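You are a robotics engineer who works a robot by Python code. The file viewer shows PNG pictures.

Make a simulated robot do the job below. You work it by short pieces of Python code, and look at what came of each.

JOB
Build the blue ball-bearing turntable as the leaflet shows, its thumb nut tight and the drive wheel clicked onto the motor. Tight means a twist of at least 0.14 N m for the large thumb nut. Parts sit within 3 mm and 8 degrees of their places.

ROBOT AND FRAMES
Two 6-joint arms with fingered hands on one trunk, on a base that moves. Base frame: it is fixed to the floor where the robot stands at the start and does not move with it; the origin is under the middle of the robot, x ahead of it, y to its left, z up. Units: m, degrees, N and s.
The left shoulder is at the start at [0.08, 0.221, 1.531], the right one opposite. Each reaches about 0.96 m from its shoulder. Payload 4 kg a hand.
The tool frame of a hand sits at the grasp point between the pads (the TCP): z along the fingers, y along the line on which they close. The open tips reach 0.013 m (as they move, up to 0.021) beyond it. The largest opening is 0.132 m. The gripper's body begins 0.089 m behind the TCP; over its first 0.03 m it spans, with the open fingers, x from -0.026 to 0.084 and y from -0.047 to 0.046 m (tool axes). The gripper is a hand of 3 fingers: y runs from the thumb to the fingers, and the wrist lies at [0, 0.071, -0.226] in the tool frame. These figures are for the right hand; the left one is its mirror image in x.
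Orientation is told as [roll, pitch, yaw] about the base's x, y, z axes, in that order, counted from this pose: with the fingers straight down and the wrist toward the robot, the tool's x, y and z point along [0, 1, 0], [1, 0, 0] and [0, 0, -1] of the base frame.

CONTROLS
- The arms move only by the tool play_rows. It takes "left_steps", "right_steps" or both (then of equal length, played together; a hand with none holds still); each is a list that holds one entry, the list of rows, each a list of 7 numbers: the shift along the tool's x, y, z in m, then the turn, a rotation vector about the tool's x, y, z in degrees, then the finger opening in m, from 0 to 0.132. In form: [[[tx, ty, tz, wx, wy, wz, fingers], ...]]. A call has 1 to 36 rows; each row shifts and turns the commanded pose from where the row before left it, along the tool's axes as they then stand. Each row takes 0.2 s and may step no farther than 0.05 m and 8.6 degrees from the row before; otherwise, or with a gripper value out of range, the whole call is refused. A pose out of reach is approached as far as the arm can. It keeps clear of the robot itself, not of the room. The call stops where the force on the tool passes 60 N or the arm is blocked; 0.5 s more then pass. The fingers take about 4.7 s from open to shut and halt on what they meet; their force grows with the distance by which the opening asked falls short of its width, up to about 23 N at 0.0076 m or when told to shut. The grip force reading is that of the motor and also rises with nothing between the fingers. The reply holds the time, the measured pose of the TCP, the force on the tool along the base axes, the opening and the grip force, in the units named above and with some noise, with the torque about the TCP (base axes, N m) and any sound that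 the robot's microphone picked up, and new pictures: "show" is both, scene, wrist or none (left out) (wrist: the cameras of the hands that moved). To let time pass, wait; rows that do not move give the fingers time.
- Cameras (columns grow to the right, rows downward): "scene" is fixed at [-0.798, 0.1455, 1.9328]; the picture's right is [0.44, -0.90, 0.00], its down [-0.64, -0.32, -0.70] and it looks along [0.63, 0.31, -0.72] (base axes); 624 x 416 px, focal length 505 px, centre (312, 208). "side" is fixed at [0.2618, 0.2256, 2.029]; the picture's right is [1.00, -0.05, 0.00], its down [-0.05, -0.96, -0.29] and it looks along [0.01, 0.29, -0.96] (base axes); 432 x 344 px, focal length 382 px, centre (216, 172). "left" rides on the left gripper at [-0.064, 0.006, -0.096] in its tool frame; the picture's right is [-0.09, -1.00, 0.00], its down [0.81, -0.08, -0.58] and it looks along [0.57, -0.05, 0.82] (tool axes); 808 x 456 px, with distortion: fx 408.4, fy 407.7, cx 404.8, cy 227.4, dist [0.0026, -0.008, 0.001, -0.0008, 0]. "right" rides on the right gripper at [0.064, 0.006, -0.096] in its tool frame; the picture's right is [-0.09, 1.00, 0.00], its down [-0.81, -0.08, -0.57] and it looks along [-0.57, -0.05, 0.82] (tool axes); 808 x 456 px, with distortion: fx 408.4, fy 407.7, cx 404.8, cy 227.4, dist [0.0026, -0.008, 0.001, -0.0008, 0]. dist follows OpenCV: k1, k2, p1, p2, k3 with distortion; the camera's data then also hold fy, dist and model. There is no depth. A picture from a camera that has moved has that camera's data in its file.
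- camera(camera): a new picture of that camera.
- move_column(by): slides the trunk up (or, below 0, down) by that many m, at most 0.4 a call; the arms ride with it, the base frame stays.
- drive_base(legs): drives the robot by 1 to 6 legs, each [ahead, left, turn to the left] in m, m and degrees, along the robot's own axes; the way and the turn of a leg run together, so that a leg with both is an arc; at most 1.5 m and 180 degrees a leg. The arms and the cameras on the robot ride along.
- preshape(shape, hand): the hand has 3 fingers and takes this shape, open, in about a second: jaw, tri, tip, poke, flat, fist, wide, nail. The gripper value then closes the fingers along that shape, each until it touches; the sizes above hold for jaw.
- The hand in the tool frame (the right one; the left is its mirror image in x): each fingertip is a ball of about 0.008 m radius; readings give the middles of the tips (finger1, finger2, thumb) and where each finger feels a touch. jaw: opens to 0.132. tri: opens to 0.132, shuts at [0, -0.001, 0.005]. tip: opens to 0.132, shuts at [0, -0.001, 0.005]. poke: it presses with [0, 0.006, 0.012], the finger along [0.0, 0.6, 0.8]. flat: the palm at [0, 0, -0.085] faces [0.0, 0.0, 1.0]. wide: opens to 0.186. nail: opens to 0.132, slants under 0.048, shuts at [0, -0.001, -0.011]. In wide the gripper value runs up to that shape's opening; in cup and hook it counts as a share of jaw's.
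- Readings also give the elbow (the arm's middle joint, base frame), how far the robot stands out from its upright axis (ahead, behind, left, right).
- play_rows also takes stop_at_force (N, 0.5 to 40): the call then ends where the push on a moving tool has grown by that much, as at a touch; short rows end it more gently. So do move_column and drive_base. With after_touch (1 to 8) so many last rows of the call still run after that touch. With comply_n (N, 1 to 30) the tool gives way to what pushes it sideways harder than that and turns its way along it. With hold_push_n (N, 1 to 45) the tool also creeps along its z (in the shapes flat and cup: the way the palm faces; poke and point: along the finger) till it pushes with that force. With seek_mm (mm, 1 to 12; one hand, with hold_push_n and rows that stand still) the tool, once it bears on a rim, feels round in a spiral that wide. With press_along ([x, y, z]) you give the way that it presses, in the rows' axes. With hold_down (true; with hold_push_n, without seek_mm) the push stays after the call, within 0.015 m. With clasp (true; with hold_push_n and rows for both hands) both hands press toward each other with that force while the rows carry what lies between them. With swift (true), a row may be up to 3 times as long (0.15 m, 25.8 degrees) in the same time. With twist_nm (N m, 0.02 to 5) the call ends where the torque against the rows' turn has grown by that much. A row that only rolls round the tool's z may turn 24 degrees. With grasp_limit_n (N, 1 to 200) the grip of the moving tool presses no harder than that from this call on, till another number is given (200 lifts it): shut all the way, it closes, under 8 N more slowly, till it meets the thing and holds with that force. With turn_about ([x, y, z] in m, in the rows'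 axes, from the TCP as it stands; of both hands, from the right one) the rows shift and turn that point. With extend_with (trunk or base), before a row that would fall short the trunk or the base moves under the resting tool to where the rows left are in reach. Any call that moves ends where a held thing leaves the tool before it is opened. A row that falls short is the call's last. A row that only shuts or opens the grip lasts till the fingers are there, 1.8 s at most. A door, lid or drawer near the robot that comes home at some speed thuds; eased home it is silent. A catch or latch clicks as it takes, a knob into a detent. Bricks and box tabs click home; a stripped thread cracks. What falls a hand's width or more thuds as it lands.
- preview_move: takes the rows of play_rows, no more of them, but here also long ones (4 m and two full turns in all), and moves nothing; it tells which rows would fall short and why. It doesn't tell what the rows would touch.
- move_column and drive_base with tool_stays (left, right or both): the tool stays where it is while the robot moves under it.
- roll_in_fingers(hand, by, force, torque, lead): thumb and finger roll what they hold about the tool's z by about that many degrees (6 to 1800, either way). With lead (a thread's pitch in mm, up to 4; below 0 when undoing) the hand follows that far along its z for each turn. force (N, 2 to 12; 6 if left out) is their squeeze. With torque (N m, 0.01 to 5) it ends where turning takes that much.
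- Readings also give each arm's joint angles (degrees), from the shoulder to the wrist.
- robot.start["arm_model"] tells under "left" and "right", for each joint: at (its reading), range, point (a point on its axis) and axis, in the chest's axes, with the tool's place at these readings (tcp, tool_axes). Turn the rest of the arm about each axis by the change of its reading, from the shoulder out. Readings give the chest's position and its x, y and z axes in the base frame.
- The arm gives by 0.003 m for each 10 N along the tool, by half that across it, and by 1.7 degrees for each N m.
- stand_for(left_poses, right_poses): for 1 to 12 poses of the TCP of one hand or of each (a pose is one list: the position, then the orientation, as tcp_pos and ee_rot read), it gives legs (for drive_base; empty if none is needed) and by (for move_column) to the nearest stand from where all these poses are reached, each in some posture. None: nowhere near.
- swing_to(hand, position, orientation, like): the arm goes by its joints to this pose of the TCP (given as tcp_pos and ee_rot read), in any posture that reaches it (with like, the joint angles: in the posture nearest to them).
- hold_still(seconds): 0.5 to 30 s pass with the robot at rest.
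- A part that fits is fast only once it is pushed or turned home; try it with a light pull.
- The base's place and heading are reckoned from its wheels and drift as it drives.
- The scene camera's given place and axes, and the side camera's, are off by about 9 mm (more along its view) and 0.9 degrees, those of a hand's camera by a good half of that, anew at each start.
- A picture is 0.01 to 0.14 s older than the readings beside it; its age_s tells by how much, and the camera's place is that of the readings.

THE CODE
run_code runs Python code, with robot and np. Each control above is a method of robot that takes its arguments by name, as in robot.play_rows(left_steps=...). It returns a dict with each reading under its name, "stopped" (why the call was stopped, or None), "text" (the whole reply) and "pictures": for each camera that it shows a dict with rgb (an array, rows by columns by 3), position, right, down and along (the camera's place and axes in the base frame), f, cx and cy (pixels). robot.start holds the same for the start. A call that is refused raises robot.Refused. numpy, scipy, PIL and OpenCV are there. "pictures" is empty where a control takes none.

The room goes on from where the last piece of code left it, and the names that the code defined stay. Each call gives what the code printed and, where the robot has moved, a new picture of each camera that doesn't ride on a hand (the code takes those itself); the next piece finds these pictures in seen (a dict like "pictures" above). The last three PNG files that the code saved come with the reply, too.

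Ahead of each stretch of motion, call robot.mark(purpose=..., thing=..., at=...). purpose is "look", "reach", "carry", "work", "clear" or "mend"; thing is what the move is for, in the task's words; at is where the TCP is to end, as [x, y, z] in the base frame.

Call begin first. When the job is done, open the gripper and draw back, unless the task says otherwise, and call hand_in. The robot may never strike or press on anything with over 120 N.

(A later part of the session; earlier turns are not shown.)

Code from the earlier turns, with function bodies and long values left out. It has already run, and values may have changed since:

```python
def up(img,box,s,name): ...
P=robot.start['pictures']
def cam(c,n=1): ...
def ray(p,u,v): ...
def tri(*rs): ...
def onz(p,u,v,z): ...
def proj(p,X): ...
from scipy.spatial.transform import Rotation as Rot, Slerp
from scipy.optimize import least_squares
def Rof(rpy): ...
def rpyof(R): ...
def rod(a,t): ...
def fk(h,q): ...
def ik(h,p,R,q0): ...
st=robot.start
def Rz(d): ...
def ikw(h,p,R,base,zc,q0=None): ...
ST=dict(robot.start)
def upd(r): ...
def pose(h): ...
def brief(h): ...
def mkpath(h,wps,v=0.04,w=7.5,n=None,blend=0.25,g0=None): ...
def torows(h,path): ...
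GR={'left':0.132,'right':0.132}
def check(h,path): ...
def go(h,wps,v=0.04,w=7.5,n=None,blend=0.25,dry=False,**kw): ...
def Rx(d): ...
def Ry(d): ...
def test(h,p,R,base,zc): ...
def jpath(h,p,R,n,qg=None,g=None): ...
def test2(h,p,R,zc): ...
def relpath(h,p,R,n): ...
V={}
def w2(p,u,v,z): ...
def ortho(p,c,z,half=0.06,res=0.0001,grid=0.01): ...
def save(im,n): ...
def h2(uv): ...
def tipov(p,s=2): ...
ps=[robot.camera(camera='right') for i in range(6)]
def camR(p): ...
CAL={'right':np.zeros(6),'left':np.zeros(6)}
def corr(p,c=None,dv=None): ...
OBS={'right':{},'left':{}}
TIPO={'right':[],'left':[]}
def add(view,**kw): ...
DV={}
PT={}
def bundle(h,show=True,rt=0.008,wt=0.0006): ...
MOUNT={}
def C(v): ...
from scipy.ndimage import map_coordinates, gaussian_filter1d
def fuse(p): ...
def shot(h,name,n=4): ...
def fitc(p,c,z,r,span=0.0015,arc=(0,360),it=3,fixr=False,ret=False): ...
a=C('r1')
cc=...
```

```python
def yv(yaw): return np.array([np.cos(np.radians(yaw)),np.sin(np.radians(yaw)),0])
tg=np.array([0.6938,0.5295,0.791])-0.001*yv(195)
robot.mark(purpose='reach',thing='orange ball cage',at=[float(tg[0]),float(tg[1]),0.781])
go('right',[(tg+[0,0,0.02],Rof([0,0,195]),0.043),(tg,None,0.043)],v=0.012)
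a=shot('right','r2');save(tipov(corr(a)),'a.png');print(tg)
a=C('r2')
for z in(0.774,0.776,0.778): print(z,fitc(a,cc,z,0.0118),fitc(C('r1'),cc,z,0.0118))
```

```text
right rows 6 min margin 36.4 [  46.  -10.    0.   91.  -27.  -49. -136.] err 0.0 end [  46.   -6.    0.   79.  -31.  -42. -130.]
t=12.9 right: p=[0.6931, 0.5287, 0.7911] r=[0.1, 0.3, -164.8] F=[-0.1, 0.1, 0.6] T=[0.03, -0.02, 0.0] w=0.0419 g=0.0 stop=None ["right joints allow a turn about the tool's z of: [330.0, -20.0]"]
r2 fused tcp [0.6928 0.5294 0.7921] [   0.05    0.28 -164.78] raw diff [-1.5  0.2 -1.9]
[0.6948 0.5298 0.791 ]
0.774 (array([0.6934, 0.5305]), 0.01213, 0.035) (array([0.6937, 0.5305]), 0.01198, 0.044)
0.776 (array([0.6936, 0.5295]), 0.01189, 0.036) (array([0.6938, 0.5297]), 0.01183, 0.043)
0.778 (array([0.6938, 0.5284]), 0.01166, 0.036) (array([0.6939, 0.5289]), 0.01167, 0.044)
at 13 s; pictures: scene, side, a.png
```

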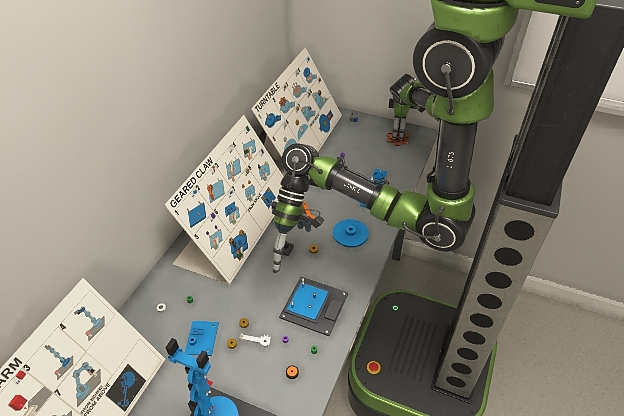

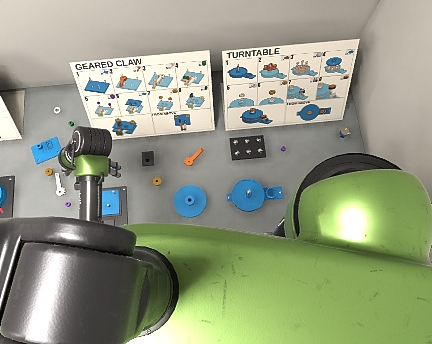

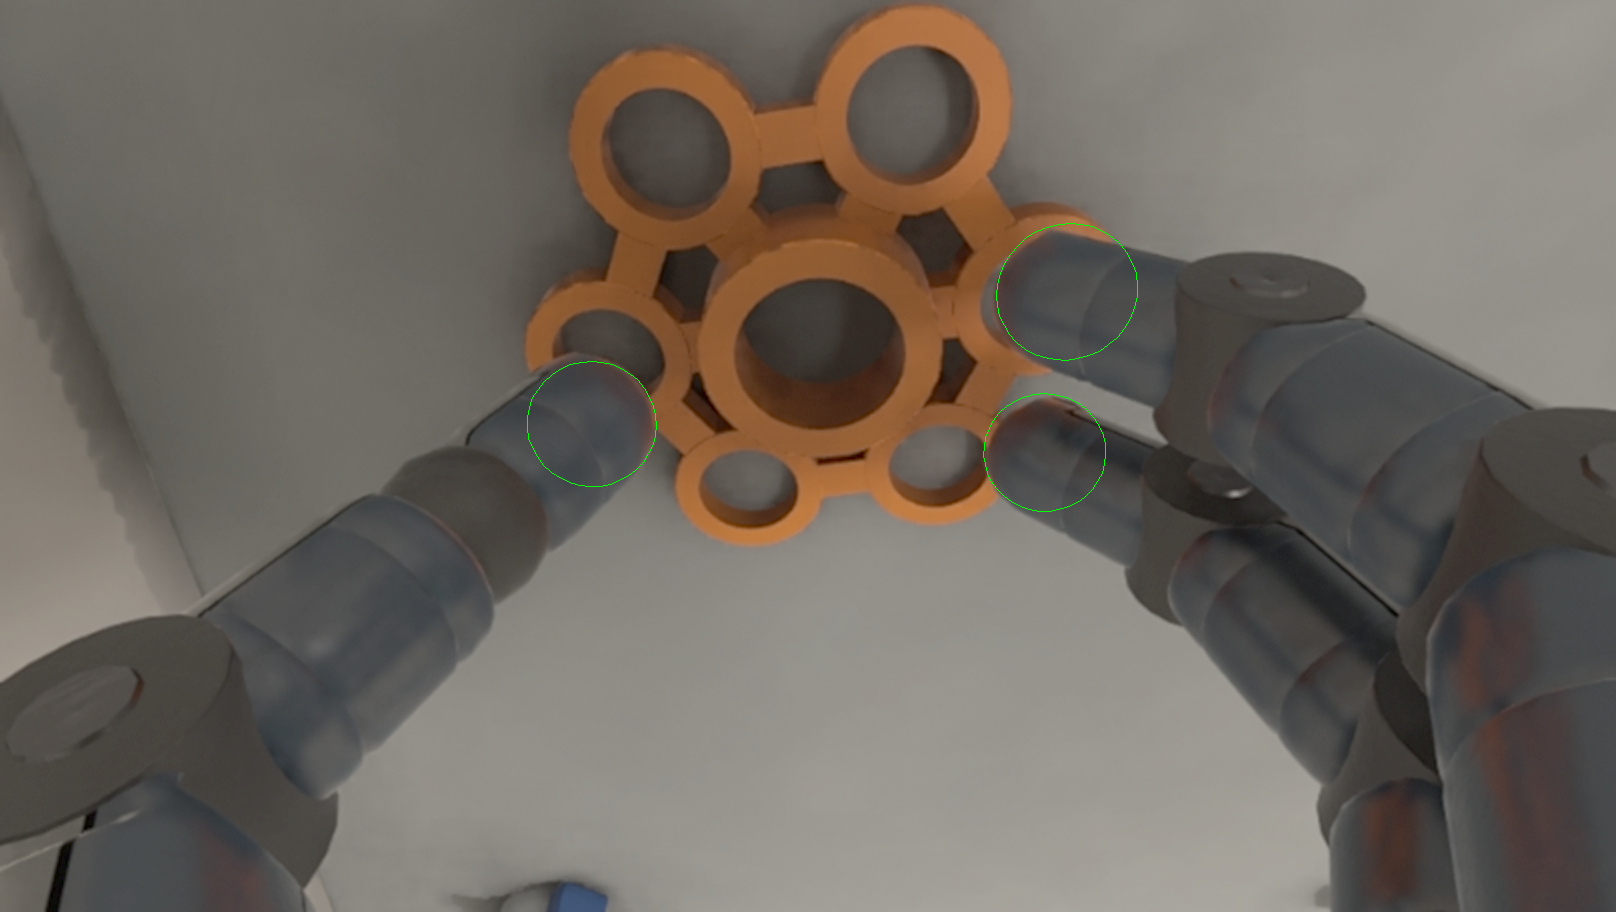

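```python
def lin(h,tg,step,R=None,g=None,first=None,**kw):
    p,Rr=pose(h);tg=np.array(tg,float);g=GR[h] if g is None else g;R=Rr if R is None else R
    n=min(36,max(1,int(np.ceil(np.linalg.norm(tg-p)/step))));sl=Slerp([0,1],Rot.from_matrix([Rr,R]));path=[]
    for i in range(1,n+1):
        u=i/n;u2=u if first is None else min(1,i/first)
        path.append((np.r_[p[:2]+(tg-p)[:2]*u2,p[2]+(tg-p)[2]*u],sl([u2]).as_matrix()[0],g))
    r=upd(robot.play_rows(**{h+'_steps':[torows(h,path)]},**kw));GR[h]=g;brief(h);return r
def grip(h,g,n=1,**kw):
    r=upd(robot.play_rows(**{h+'_steps':[[[0,0,0,0,0,0,g]]*n]},**kw));GR[h]=g;brief(h);print(ST[h+'_fingertips'],{k:v for k,v in r.items() if 'touch' in k});return r
lin('right',[tg[0]-0.0003,tg[1],0.776],0.0012,R=Rof([0,0,195]),first=3,stop_at_force=2.5)
a=shot('right','r3');save(tipov(corr(a)),'a.png')
```

```text
t=16.1 right: p=[0.6954, 0.5301, 0.7807] r=[0.2, -0.2, -164.7] F=[0.0, -0.3, 0.1] T=[0.01, 0.0, -0.02] w=0.0419 g=0.1 stop=stopped in row 13 (right hand): the force on the tool changed by as much as was asked; the commanded pose now lies on the row's line, as far along as the tool got ["right joints allow a turn about the tool's z of: [330.0, -20.0]", "stopped in row 13 (right hand): the force on the tool changed by as much as was asked; the commanded pose now lies on the row's line, as far along as the tool got"]
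r3 fused tcp [0.6946 0.5304 0.7807] [   0.17   -0.23 -164.76] raw diff [-0.9  1.3 -0.1]
at 16 s; pictures: scene, side, a.png
```

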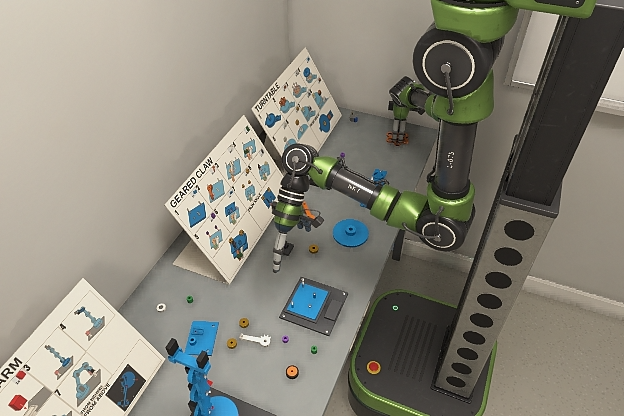

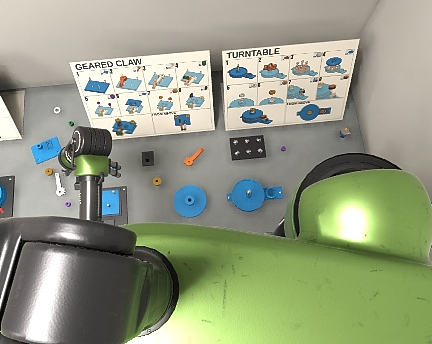

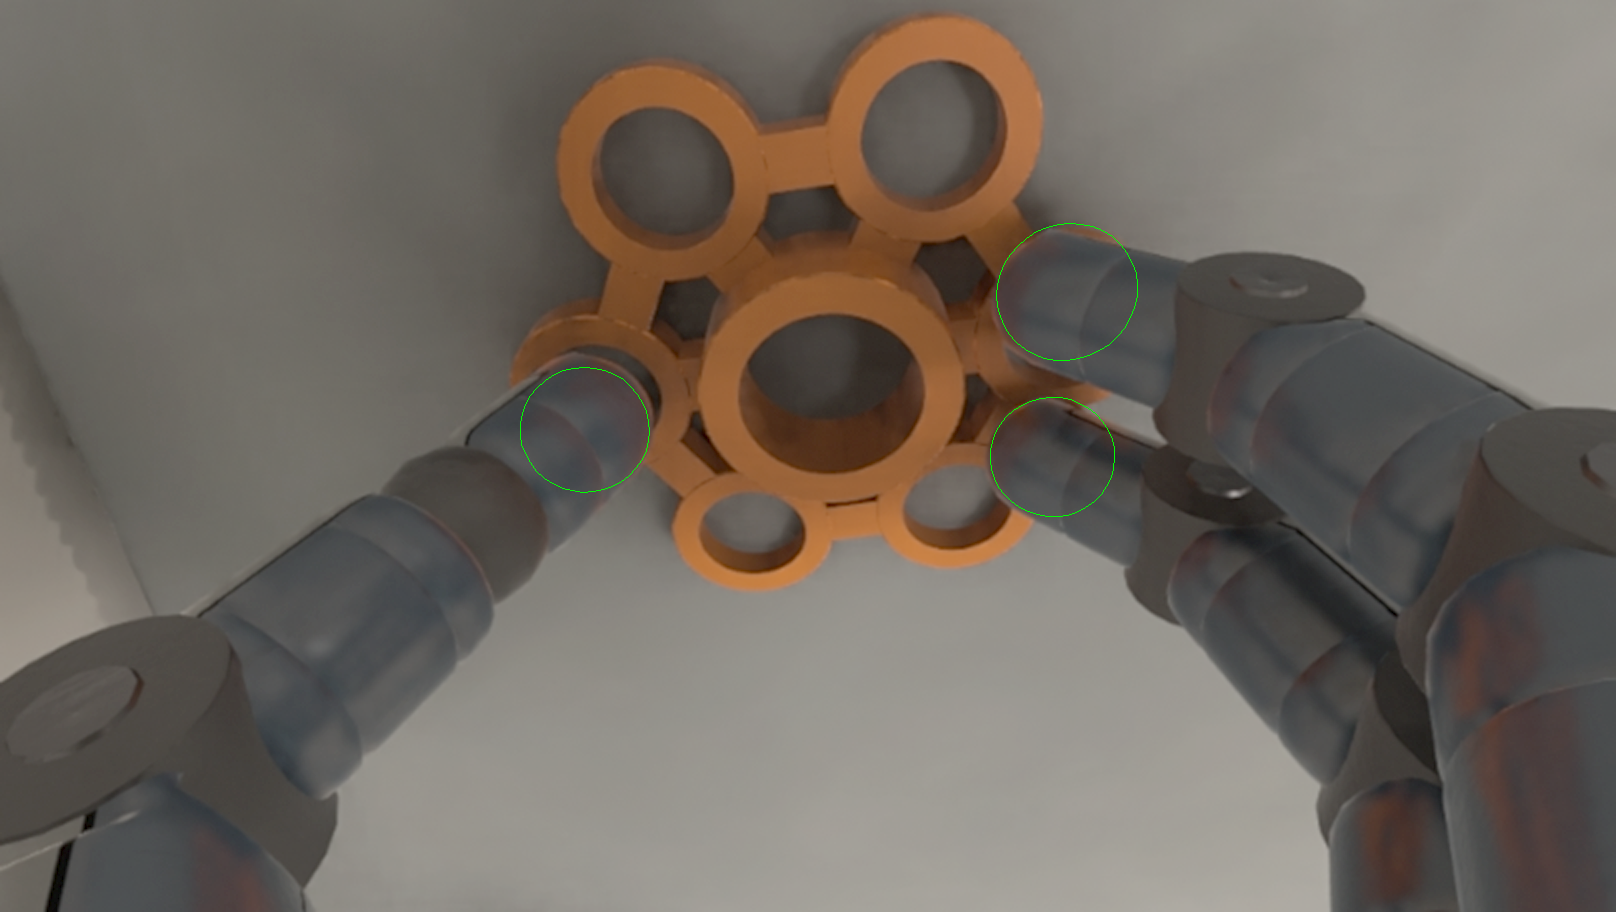

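```python
r=upd(robot.play_rows(right_steps=[[[0,0,0.0009,0,0,0,0.02],[0,0,0,0,0,0,0.02],[0,0,0,0,0,0,0.0]]],grasp_limit_n=8));GR['right']=0.0;print(r['text'])
a=shot('right','r4');save(tipov(corr(a)),'a.png')
```

```text
time: 17.5
left_tcp_pos: [-0.0875, 0.5607, 0.963]
left_ee_rot: [-0.2, -0.1, -0.4]
left_force: [-0.3, -0.8, -1.6]
left_mean force: [0.22, 0.16, -0.35]
left_ft_torque: [0.02, -0.01, 0.02]
left_gripper_width: 0.1318
left_grasp_force: 0.2
left_shape: jaw
left_fingertips: [[-0.0117, 0.0749, 0.0044], [0.0125, 0.0745, 0.0049], [0.0003, -0.0754, 0.004]]
left_joint angles: [-4.7, -12.8, 0.0, 114.5, -40.6, -100.0, -96.4]
left_elbow: [-0.0318, 0.2169, 1.1587]
right_tcp_pos: [0.6955, 0.5306, 0.7797]
right_ee_rot: [0.2, -0.2, -164.7]
right_force: [0.9, 0.5, 1.8]
right_mean force: [0.39, 0.02, 1.1]
right_ft_torque: [0.0, -0.02, -0.01]
right_gripper_width: 0.0281
right_grasp_force: 8.0
right_shape: jaw
right_fingertips: [[0.0119, 0.0223, 0.0057], [-0.0117, 0.0207, 0.005], [-0.0004, -0.0219, 0.0037]]
right_touch: [[0.0094, 0.0156, 0.006], [-0.0083, 0.0173, 0.0077], [0.0001, -0.0165, 0.0076]]
right_joint angles: [46.2, -5.6, 0.0, 76.6, -31.2, -39.9, -130.1]
right_elbow: [0.4149, 0.2856, 1.1545]
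right joints allow a turn about the tool's z of: [330.0, -20.0]
trunk travel left (down, up): [-0.783, 0.057]
robot x, y, heading: [0.1974, 0.1935, 92.9]
stands out: [0.421, 0.29, 0.353, 0.58]
chest position: [0.1958, 0.1969, 1.5308]
chest axes: [[-0.0466, 0.9989, -0.001], [-0.9989, -0.0466, 0.0002], [0.0002, 0.0011, 1.0]]
r4 fused tcp [0.6944 0.5311 0.7802] [   0.14   -0.22 -164.75] raw diff [-1.3  1.9 -0.9]
at 18 s; pictures: scene, side, a.png
```

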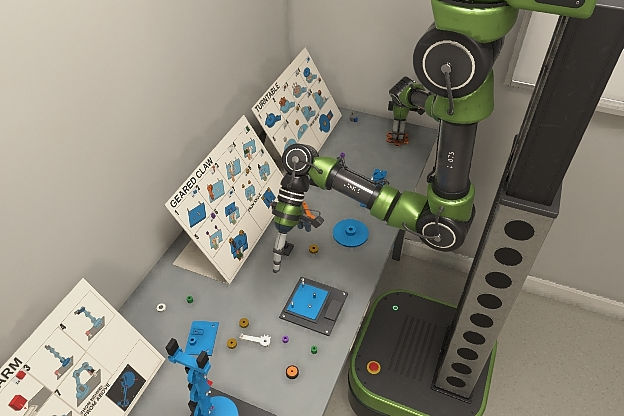

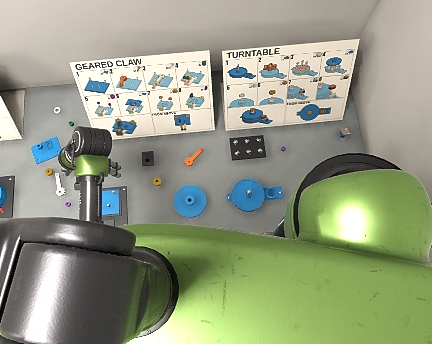

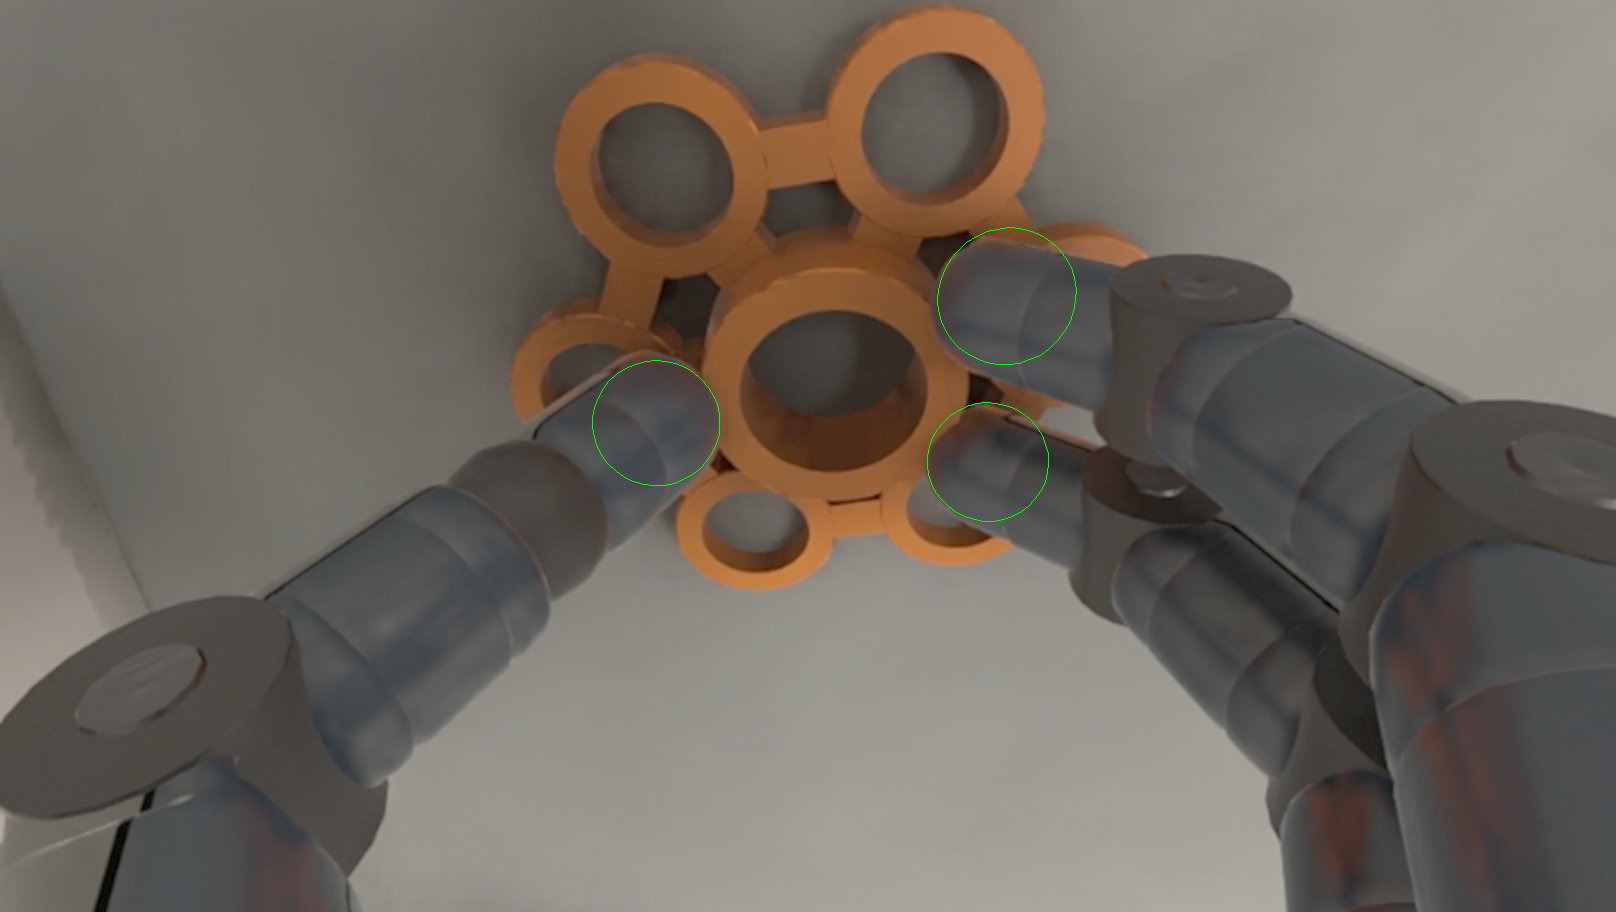

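```python
robot.mark(purpose='carry',thing='orange ball cage',at=[0.375,0.511,0.80])
p,_=pose('right')
go('right',[(p+[0,0,0.02],None,None,0.008),((0.62,0.53,0.865),Rof([0,0,190]),None),((0.465,0.528,0.875),Rof([0,0,179.5]),None)],v=0.035)
a=shot('right','r5');save(tipov(corr(a)),'a.png');print(ST.get('right_touch'))
```

```text
right rows 12 min margin 25.2 [ -2. -20.   0. 105. -40. -90. -83.] err 0.0 end [ -2. -20.   0. 105. -40. -90. -83.]
t=20.5 right: p=[0.466, 0.5284, 0.8755] r=[0.1, 0.2, 179.3] F=[-0.4, -0.2, -0.3] T=[-0.01, -0.03, -0.03] w=0.0281 g=7.6 stop=None ["right joints allow a turn about the tool's z of: [40.0, -70.0]"]
r5 fused tcp [0.4655 0.528  0.8751] [  0.15   0.26 179.28] raw diff [0.8 1.2 0.7]
[[0.0099, 0.016, 0.0061], [-0.0076, 0.0163, 0.0055], [-0.0011, -0.0147, 0.0062]]
at 21 s; pictures: scene, side, a.png
```

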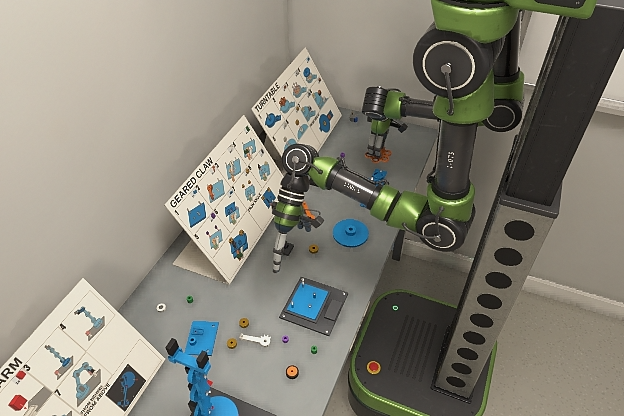

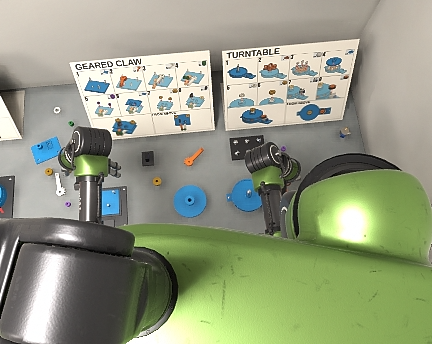

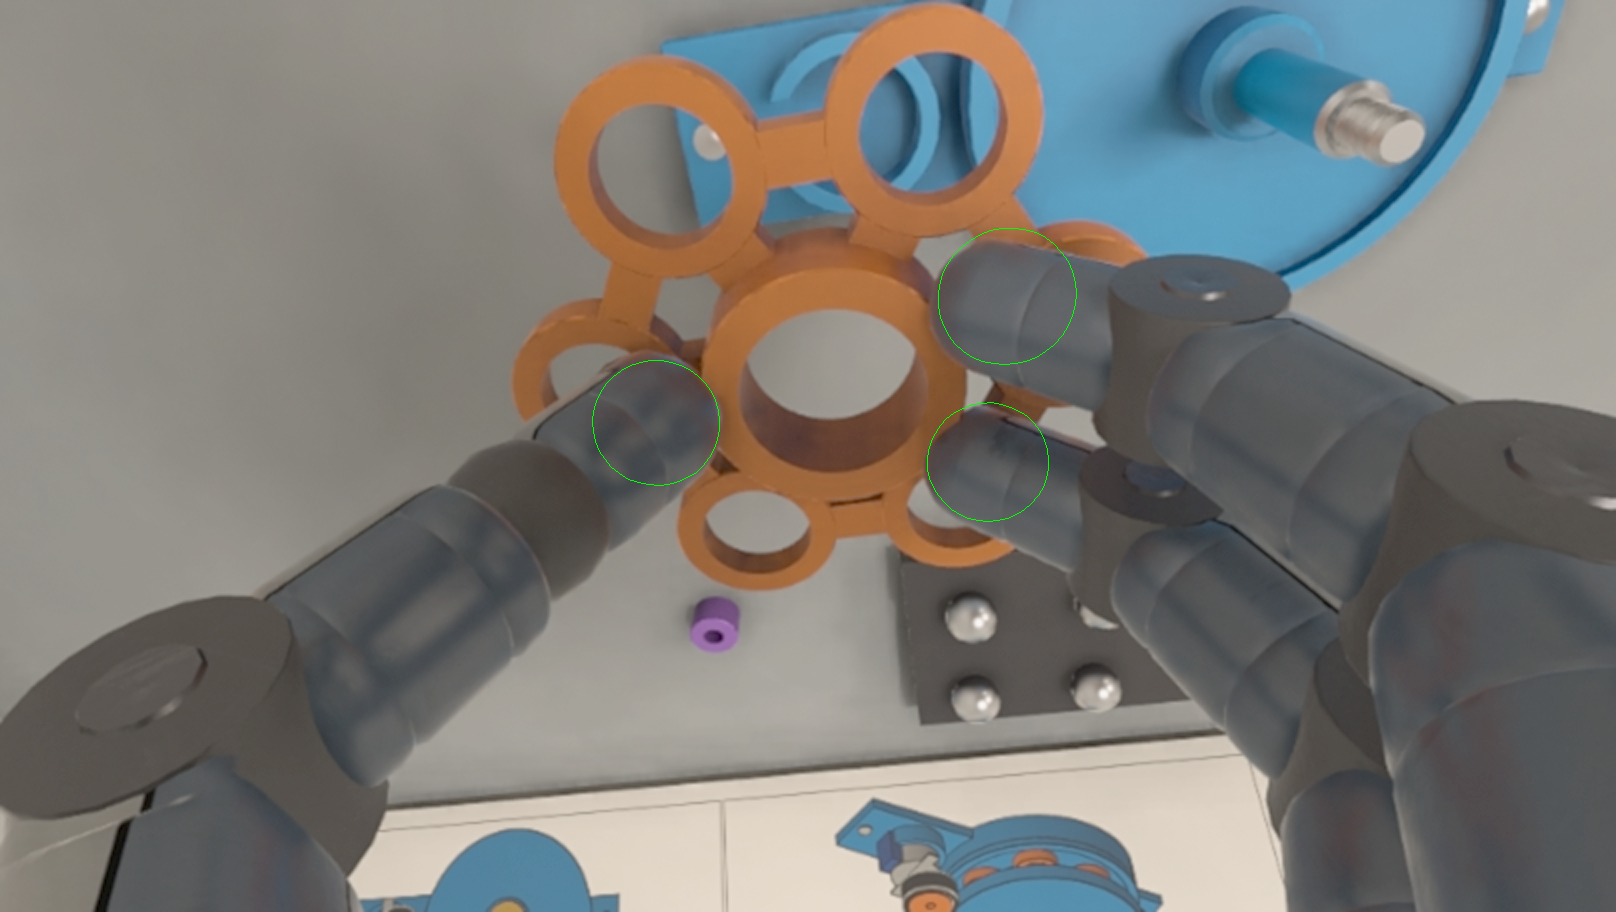

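```python
add('r5',purple=(713,636),tray=(920,724),mid=(721,801),bFR=(971,618),bBR=(975,699),bBM=(1096,688),leafin2=(1248,755))
add('r0',bFR=(1150,50),bBR=(1120,161),bBM=(1238,149),leafin2=(1336,240),bFM=(1283,37),bFL=(1419,25),bBL=(1357,137),leaf2=(1355,222),tray2=(1378,167))
def addc(view,name,c,z,r,**kw):
    p=C(view);f=fitc(p,c,z,r,**kw);OBS[p['h']].setdefault(name,{})[view]=tuple(proj(p,np.r_[f[0],z])[0]);return f
for v in('r1','r2','r3'):
    addc(v,'hub',cc,0.776,0.0118)
    for an in(-41.5,-101.5,78.5): addc(v,f'pk{an}',cc+0.032*yv(an)[:2],0.768,0.0083)
bundle('right')
a=C('r5')
for z in(0.825,0.83,0.835,0.84): print('top',z,w2(a,1403,141,z))
for z in(0.785,0.79,0.795): print('boss',z,fitc(a,w2(a,1265,76,z),z,0.011,arc=(200,450)))
for z in(0.776,0.78,0.784): print('rim',z,fitc(a,w2(a,1228,62,z),z,0.053,span=.004,arc=(95,200),it=5))
def toolcam(v):
    p=corr(V[v]);t,R=p['tcp'];q=dict(p);F=np.diag([1,-1,-1.])@R.T
    q['position']=F@(p['position']-t)
    for k in('right','down','along'): q[k]=F@p[k]
    return q  # frame: x=tool x, y=-tool y, z=-tool z
T=toolcam('r5')
for z in(-0.003,-0.004,-0.005): print(z,fitc(T,(0,0),z,0.0119))
for z in(-0.012,):
    for uv in[(662,170),(930,128),(757,525)]: print(fitc(T,w2(T,*uv,z),z,0.0083))
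up(a['rgb'],(470,0,808,170),4,'a.png')
```

```text
cal mm [-2.7419  1.4559 15.1488] deg [-0.0136  0.2343  0.1636] sd [0.7176 0.649  0.3723] [0.3406 0.3169 0.1386]
rms [0.28, 0.55, 0.42]
r0 [ 0.3 -0.1  0. ] [-0.01 -0.08 -0.06]
r1 [-0.2 -0.1 -0.1] [-0.03  0.01  0.05]
r2 [ 0.2  0.2 -0. ] [ 0.02 -0.02 -0.  ]
r3 [-0.2 -0.2  0. ] [-0.02  0.02  0.  ]
r5 [-0.2  0.2  0.1] [0.05 0.02 0.05]
shaft [0.7378 0.7295 0.7932]
purple [0.5147 0.6743 0.7726]
leaf [0.7365 0.7724 0.7674]
leafin [0.7278 0.7764 0.7733]
tray [0.4478 0.7279 0.7729]
mid [0.5271 0.7668 0.7735]
bFR [0.4309 0.6673 0.7794]
bBR [0.4288 0.7088 0.7784]
bBM [0.3883 0.7063 0.779 ]
leafin2 [0.3254 0.7586 0.7732]
hub [0.6939 0.5296 0.7761]
pk-41.5 [0.7179 0.5085 0.7677]
pk-101.5 [0.6876 0.4983 0.7676]
pk78.5 [0.7002 0.561  0.7674]
top 0.825 [0.371 0.517 0.825]
top 0.83 [0.3744 0.5155 0.83  ]
top 0.835 [0.3778 0.5139 0.835 ]
top 0.84 [0.3811 0.5123 0.84  ]
boss 0.785 (array([0.3764, 0.5143]), 0.0111, 0.145)
boss 0.79 (array([0.3783, 0.5137]), 0.01143, 0.044)
boss 0.795 (array([0.3808, 0.5125]), 0.01109, 0.044)
rim 0.776 (array([0.3753, 0.5151]), 0.05018, 0.051)
rim 0.78 (array([0.3773, 0.5141]), 0.04925, 0.032)
rim 0.784 (array([0.3791, 0.5133]), 0.04803, 0.047)
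-0.003 (array([ 0.0018, -0.0009]), 0.01179, 0.036)
-0.004 (array([ 0.0012, -0.0009]), 0.01193, 0.04)
-0.005 (array([ 0.0006, -0.0008]), 0.01206, 0.04)
(array([0.0276, 0.017 ]), 0.00834, 0.026)
(array([ 0.0308, -0.0142]), 0.00763, 0.117)
(array([-0.0273,  0.0129]), 0.00841, 0.043)
at 21 s; pictures: a.png
```

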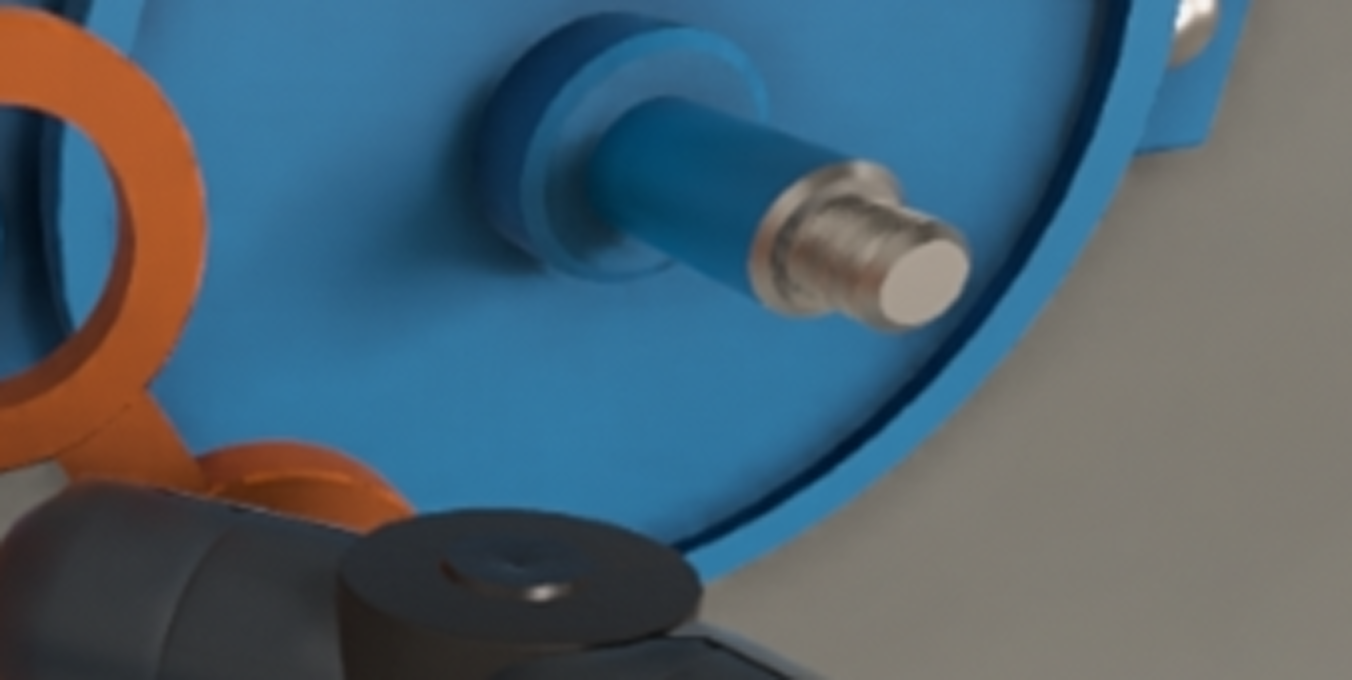

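```python
go('right',[((0.379,0.5152,0.868),Rof([0,0,179.5]),None)],v=0.025)
a=shot('right','r6');save(tipov(corr(a)),'a.png')
```

```text
right rows 5 min margin 13.6 [ -22.  -18.    0.  103.  -36. -101.  -67.] err 0.0 end [ -22.  -18.    0.  103.  -36. -101.  -67.]
t=22.0 right: p=[0.379, 0.5143, 0.8666] r=[-0.2, 0.1, 179.5] F=[0.0, 0.4, -0.2] T=[-0.02, 0.01, 0.01] w=0.0281 g=8.0 stop=None ["right joints allow a turn about the tool's z of: [30.0, -90.0]"]
r6 fused tcp [0.3778 0.5147 0.8671] [ -0.2    0.13 179.38] raw diff [-0.8  2.6 -0.9]
at 22 s; pictures: scene, side, a.png
```

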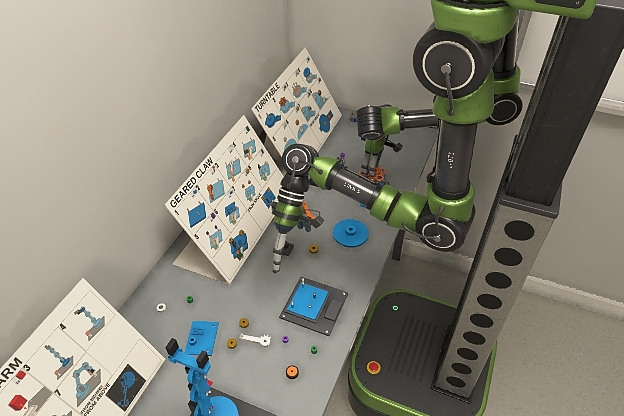

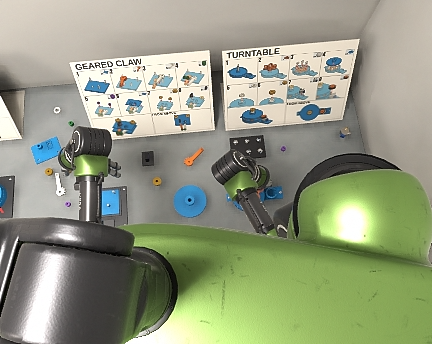

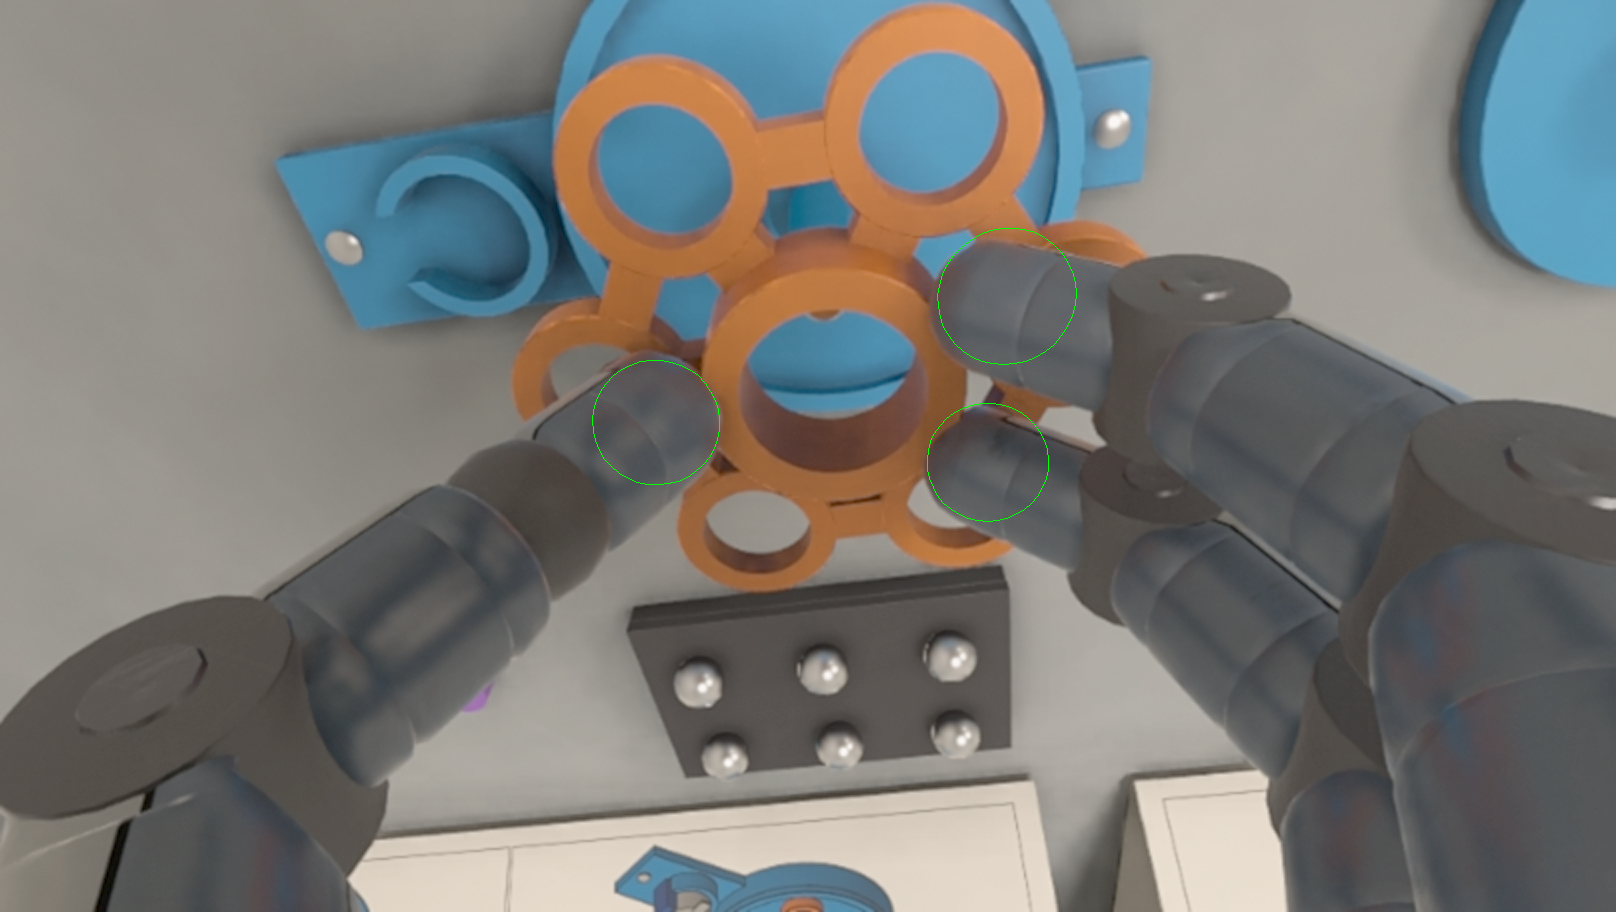

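```python
add('r6',tray=(686,777),tray2=(1012,747),mid=(510,849),bFR=(698,683),bFM=(822,670),bFL=(950,657),bBR=(725,758),bBM=(839,746),bBL=(955,735),leafin2=(1013,803),leaf2=(1032,782),cA=(277,160),cB=(1142,181),screwR=(344,247))
add('r5',cA=(661,44),cB=(1542,72))
bundle('right')
for z in(0.776,0.779,0.782):
    print('rim in r5',z,fitc(C('r5'),(0.377,0.514),z,0.0493,span=.002,arc=(95,200),it=5),'r6',fitc(C('r6'),(0.377,0.514),z,0.0493,span=.002,arc=[(75,110),(165,225),(315,335)],it=5))
    print('rim out r6',z,fitc(C('r6'),(0.377,0.514),z,0.054,span=.002,arc=[(75,110),(165,225),(315,345)],it=5))
save(ortho(C('r6'),(0.42,0.515),0.773,0.09,0.00015),'a.png')
```

```text
cal mm [-2.8622  1.4936 15.1343] deg [0.0035 0.2907 0.1367] sd [0.6018 0.6074 0.37  ] [0.3187 0.2622 0.1253]
rms [0.29, 0.56, 0.42]
r0 [ 0.3 -0.2 -0.1] [-0.02 -0.12 -0.01]
r1 [-0.2 -0.1 -0.1] [-0.03 -0.01  0.06]
r2 [ 0.3  0.2 -0. ] [ 0.02 -0.03 -0.  ]
r3 [-0.2 -0.2  0. ] [-0.02  0.02  0.  ]
r5 [-0.1  0.3  0. ] [ 0.03 -0.01  0.04]
r6 [-0.1 -0.   0.2] [ 0.03  0.06 -0.04]
shaft [0.7377 0.7298 0.7931]
purple [0.5146 0.674  0.7727]
leaf [0.7363 0.7727 0.7673]
leafin [0.7276 0.7767 0.7731]
tray [0.4476 0.7276 0.7728]
mid [0.5269 0.7665 0.7736]
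bFR [0.4311 0.6667 0.7798]
bBR [0.4291 0.7075 0.7793]
bBM [0.3888 0.7051 0.7797]
leafin2 [0.3258 0.7574 0.7735]
bFM [0.3909 0.6647 0.7799]
bFL [0.3505 0.6627 0.7805]
bBL [0.349  0.7023 0.7805]
leaf2 [0.3174 0.754  0.7671]
tray2 [0.3275 0.7223 0.7727]
hub [0.6939 0.5296 0.7761]
pk-41.5 [0.7179 0.5085 0.7677]
pk-101.5 [0.6877 0.4983 0.7677]
pk78.5 [0.7002 0.561  0.7674]
cA [0.4964 0.499  0.7652]
cB [0.3046 0.5236 0.7653]
rim in r5 0.776 (array([0.3773, 0.5145]), 0.04954, 0.06) r6 (array([0.3775, 0.5149]), 0.0509, 0.069)
rim out r6 0.776 (array([0.3775, 0.515 ]), 0.05602, 0.067)
rim in r5 0.779 (array([0.3771, 0.5143]), 0.04953, 0.03) r6 (array([0.3775, 0.5139]), 0.05002, 0.081)
rim out r6 0.779 (array([0.3775, 0.5141]), 0.05507, 0.062)
rim in r5 0.782 (array([0.3783, 0.5137]), 0.04845, 0.043) r6 (array([0.3774, 0.513 ]), 0.04915, 0.069)
rim out r6 0.782 (array([0.3774, 0.5131]), 0.05411, 0.059)
at 22 s; pictures: a.png
```

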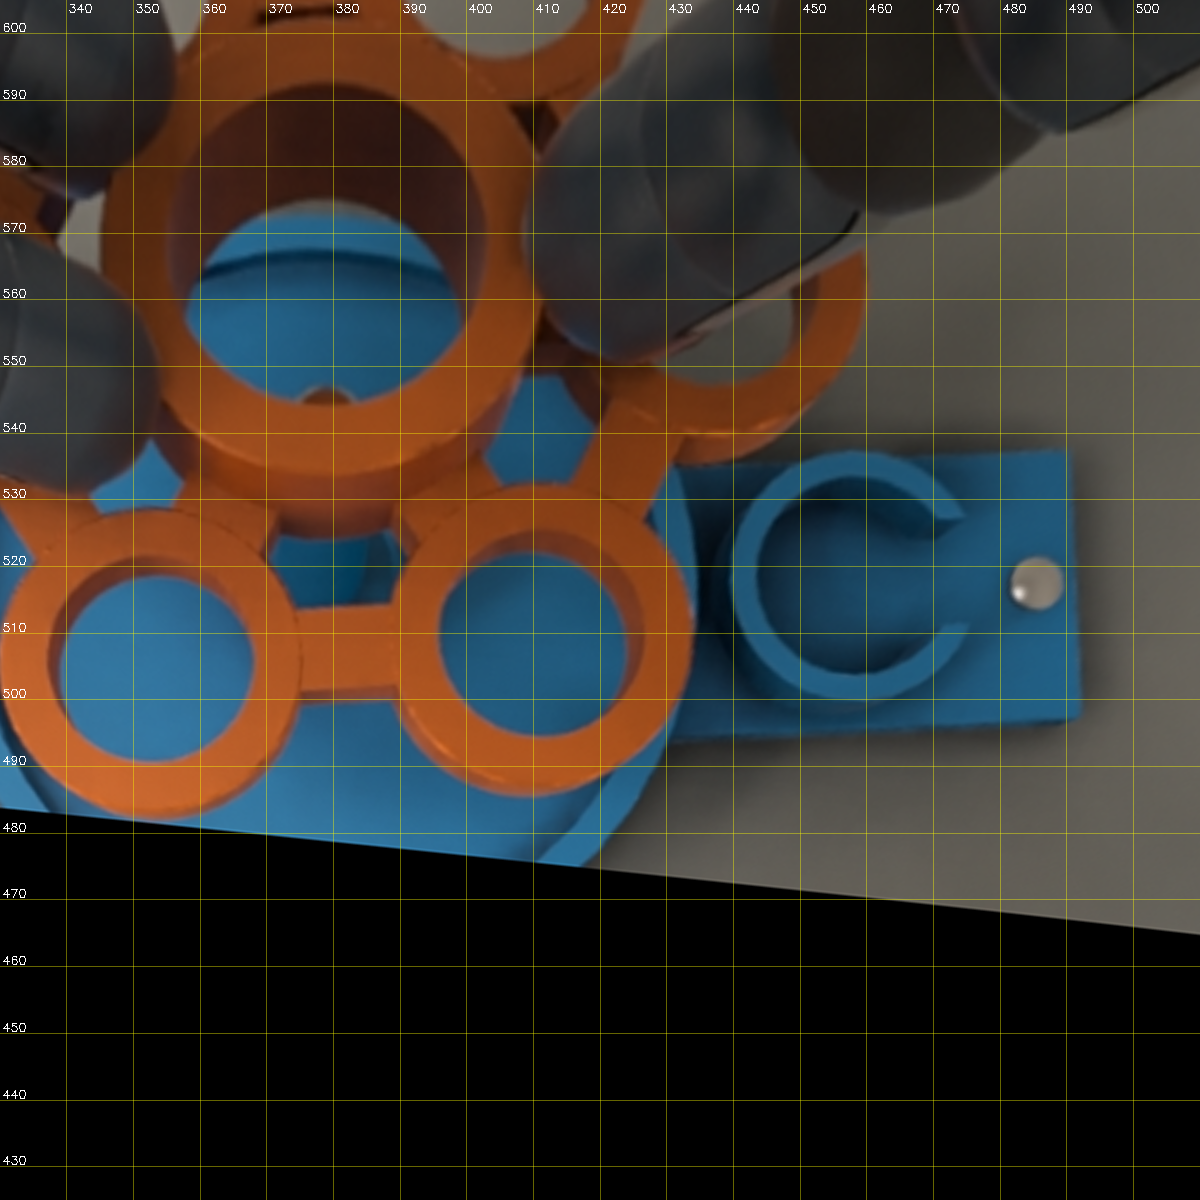

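```python
POST=np.array([0.3774,0.5139,0])
go('right',[((0.3783,0.5151,0.852),Rof([0,0,179]),None),((0.3783,0.5151,0.811),None,None)],v=0.008,stop_at_force=4)
a=shot('right','r7');save(tipov(corr(a)),'a.png');a=C('r7');t,R=a['tcp']
print('hub',fitc(a,POST,t[2]-0.004,0.0119))
print('rim',fitc(a,POST,0.7795,0.05,span=.002,arc=[(70,110),(205,235),(305,345)],it=5))
print('top',fitc(a,POST,0.835,0.003))
```

```text
right rows 9 min margin 13.9 [ -22.  -18.    0.  102.  -36. -101.  -66.] err 0.0 end [-22. -16.   0.  91. -36. -94. -61.]
t=24.9 right: p=[0.3775, 0.5157, 0.8118] r=[-0.2, -0.1, 179.3] F=[-0.1, -0.1, -0.5] T=[-0.02, 0.02, -0.03] w=0.0281 g=8.0 stop=None ["right joints allow a turn about the tool's z of: [60.0, -90.0]"]
r7 fused tcp [0.3777 0.5157 0.812 ] [ -0.18  -0.06 179.31] raw diff [-0.1 -0.3 -0.5]
hub (array([0.3768, 0.5146]), 0.01188, 0.034)
rim (array([0.3777, 0.5139]), 0.04988, 0.045)
top (array([0.3777, 0.5134]), 0.00304, 0.041)
at 25 s; pictures: scene, side, a.png
```

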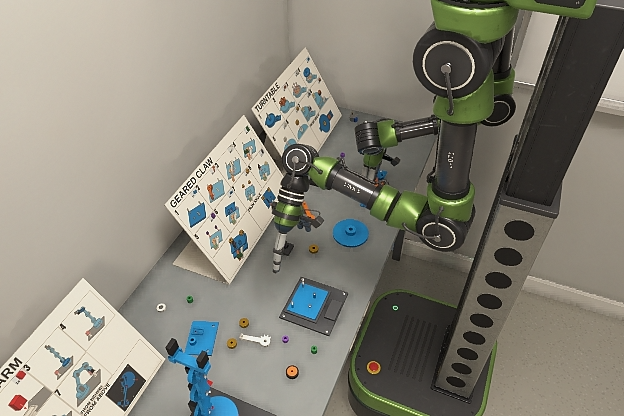

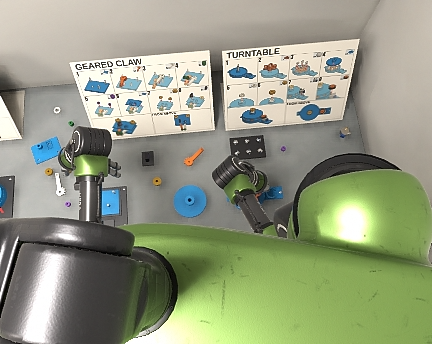

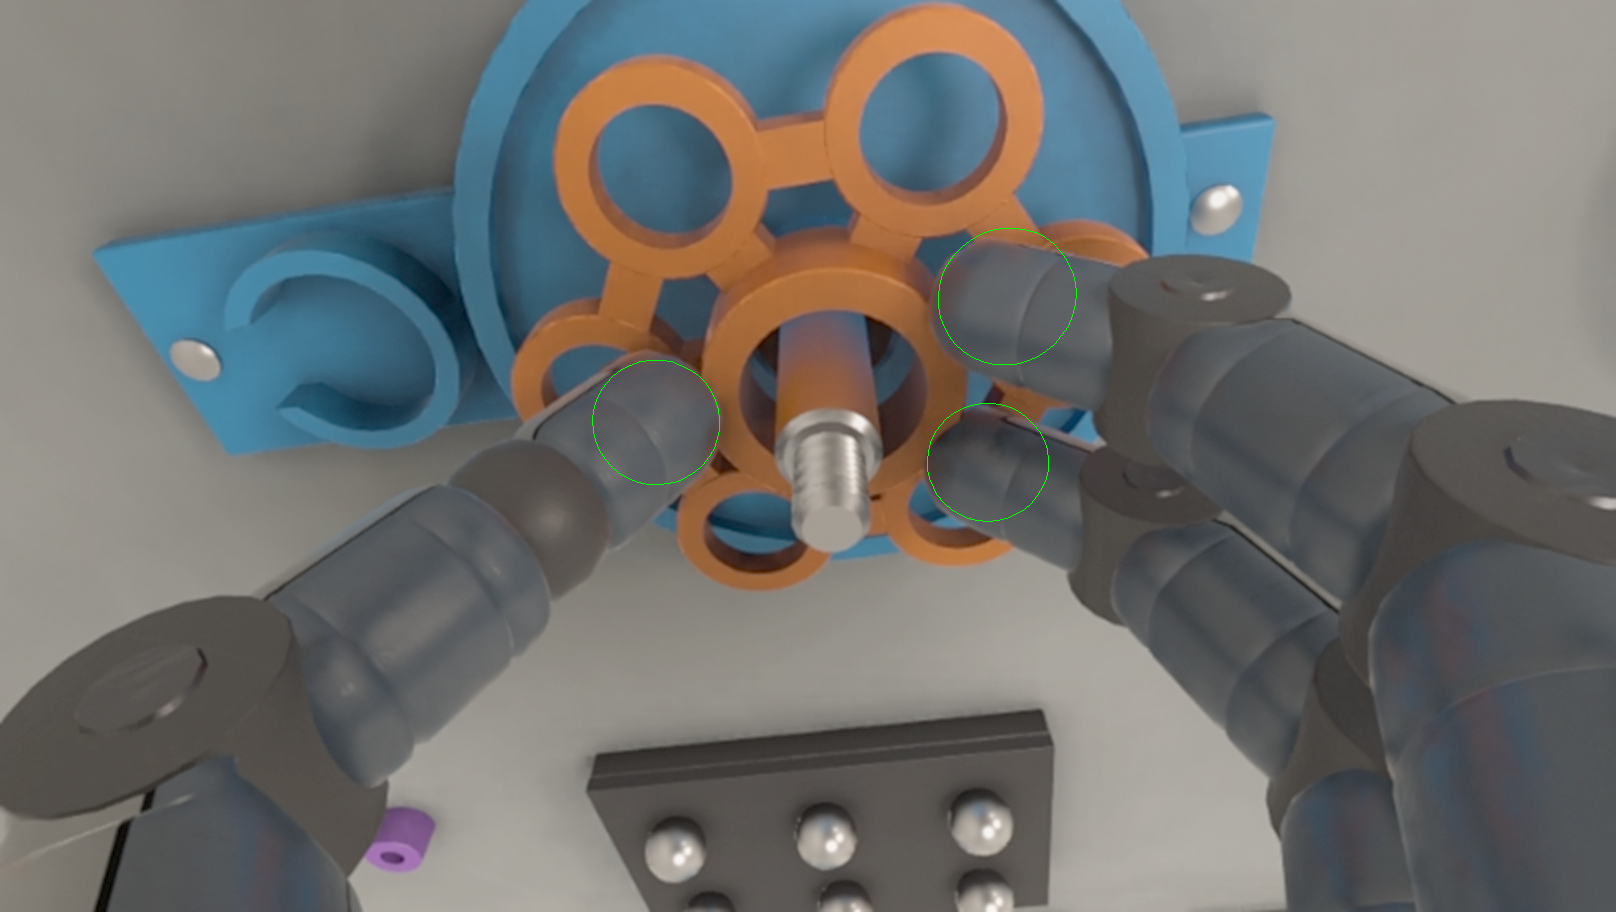

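```python
p,_=pose('right')
lin('right',[p[0]+0.0009,p[1]-0.0007,0.788],0.0015,first=2,stop_at_force=3)
a=shot('right','r8');save(tipov(corr(a)),'a.png');a=C('r8');t,R=a['tcp']
print('hub',fitc(a,POST,t[2]-0.004,0.0119))
print('rim',fitc(a,POST,0.7795,0.05,span=.002,arc=[(70,110),(205,235),(305,345)],it=5))
```

```text
t=28.4 right: p=[0.3795, 0.5144, 0.7941] r=[-0.2, -0.1, 179.3] F=[-2.1, 0.6, 1.6] T=[0.02, -0.03, -0.02] w=0.0276 g=8.1 stop=stopped in row 15 (right hand): the force on the tool changed by as much as was asked; the commanded pose now lies on the row's line, as far along as the tool got ["right joints allow a turn about the tool's z of: [250.0, -90.0]", "stopped in row 15 (right hand): the force on the tool changed by as much as was asked; the commanded pose now lies on the row's line, as far along as the tool got"]
r8 fused tcp [0.379  0.5149 0.7942] [ -0.19  -0.05 179.29] raw diff [-1.   1.1 -0.2]
hub (array([0.3782, 0.5138]), 0.01185, 0.024)
rim (array([0.3776, 0.5137]), 0.04981, 0.043)
at 28 s; pictures: scene, side, a.png
```

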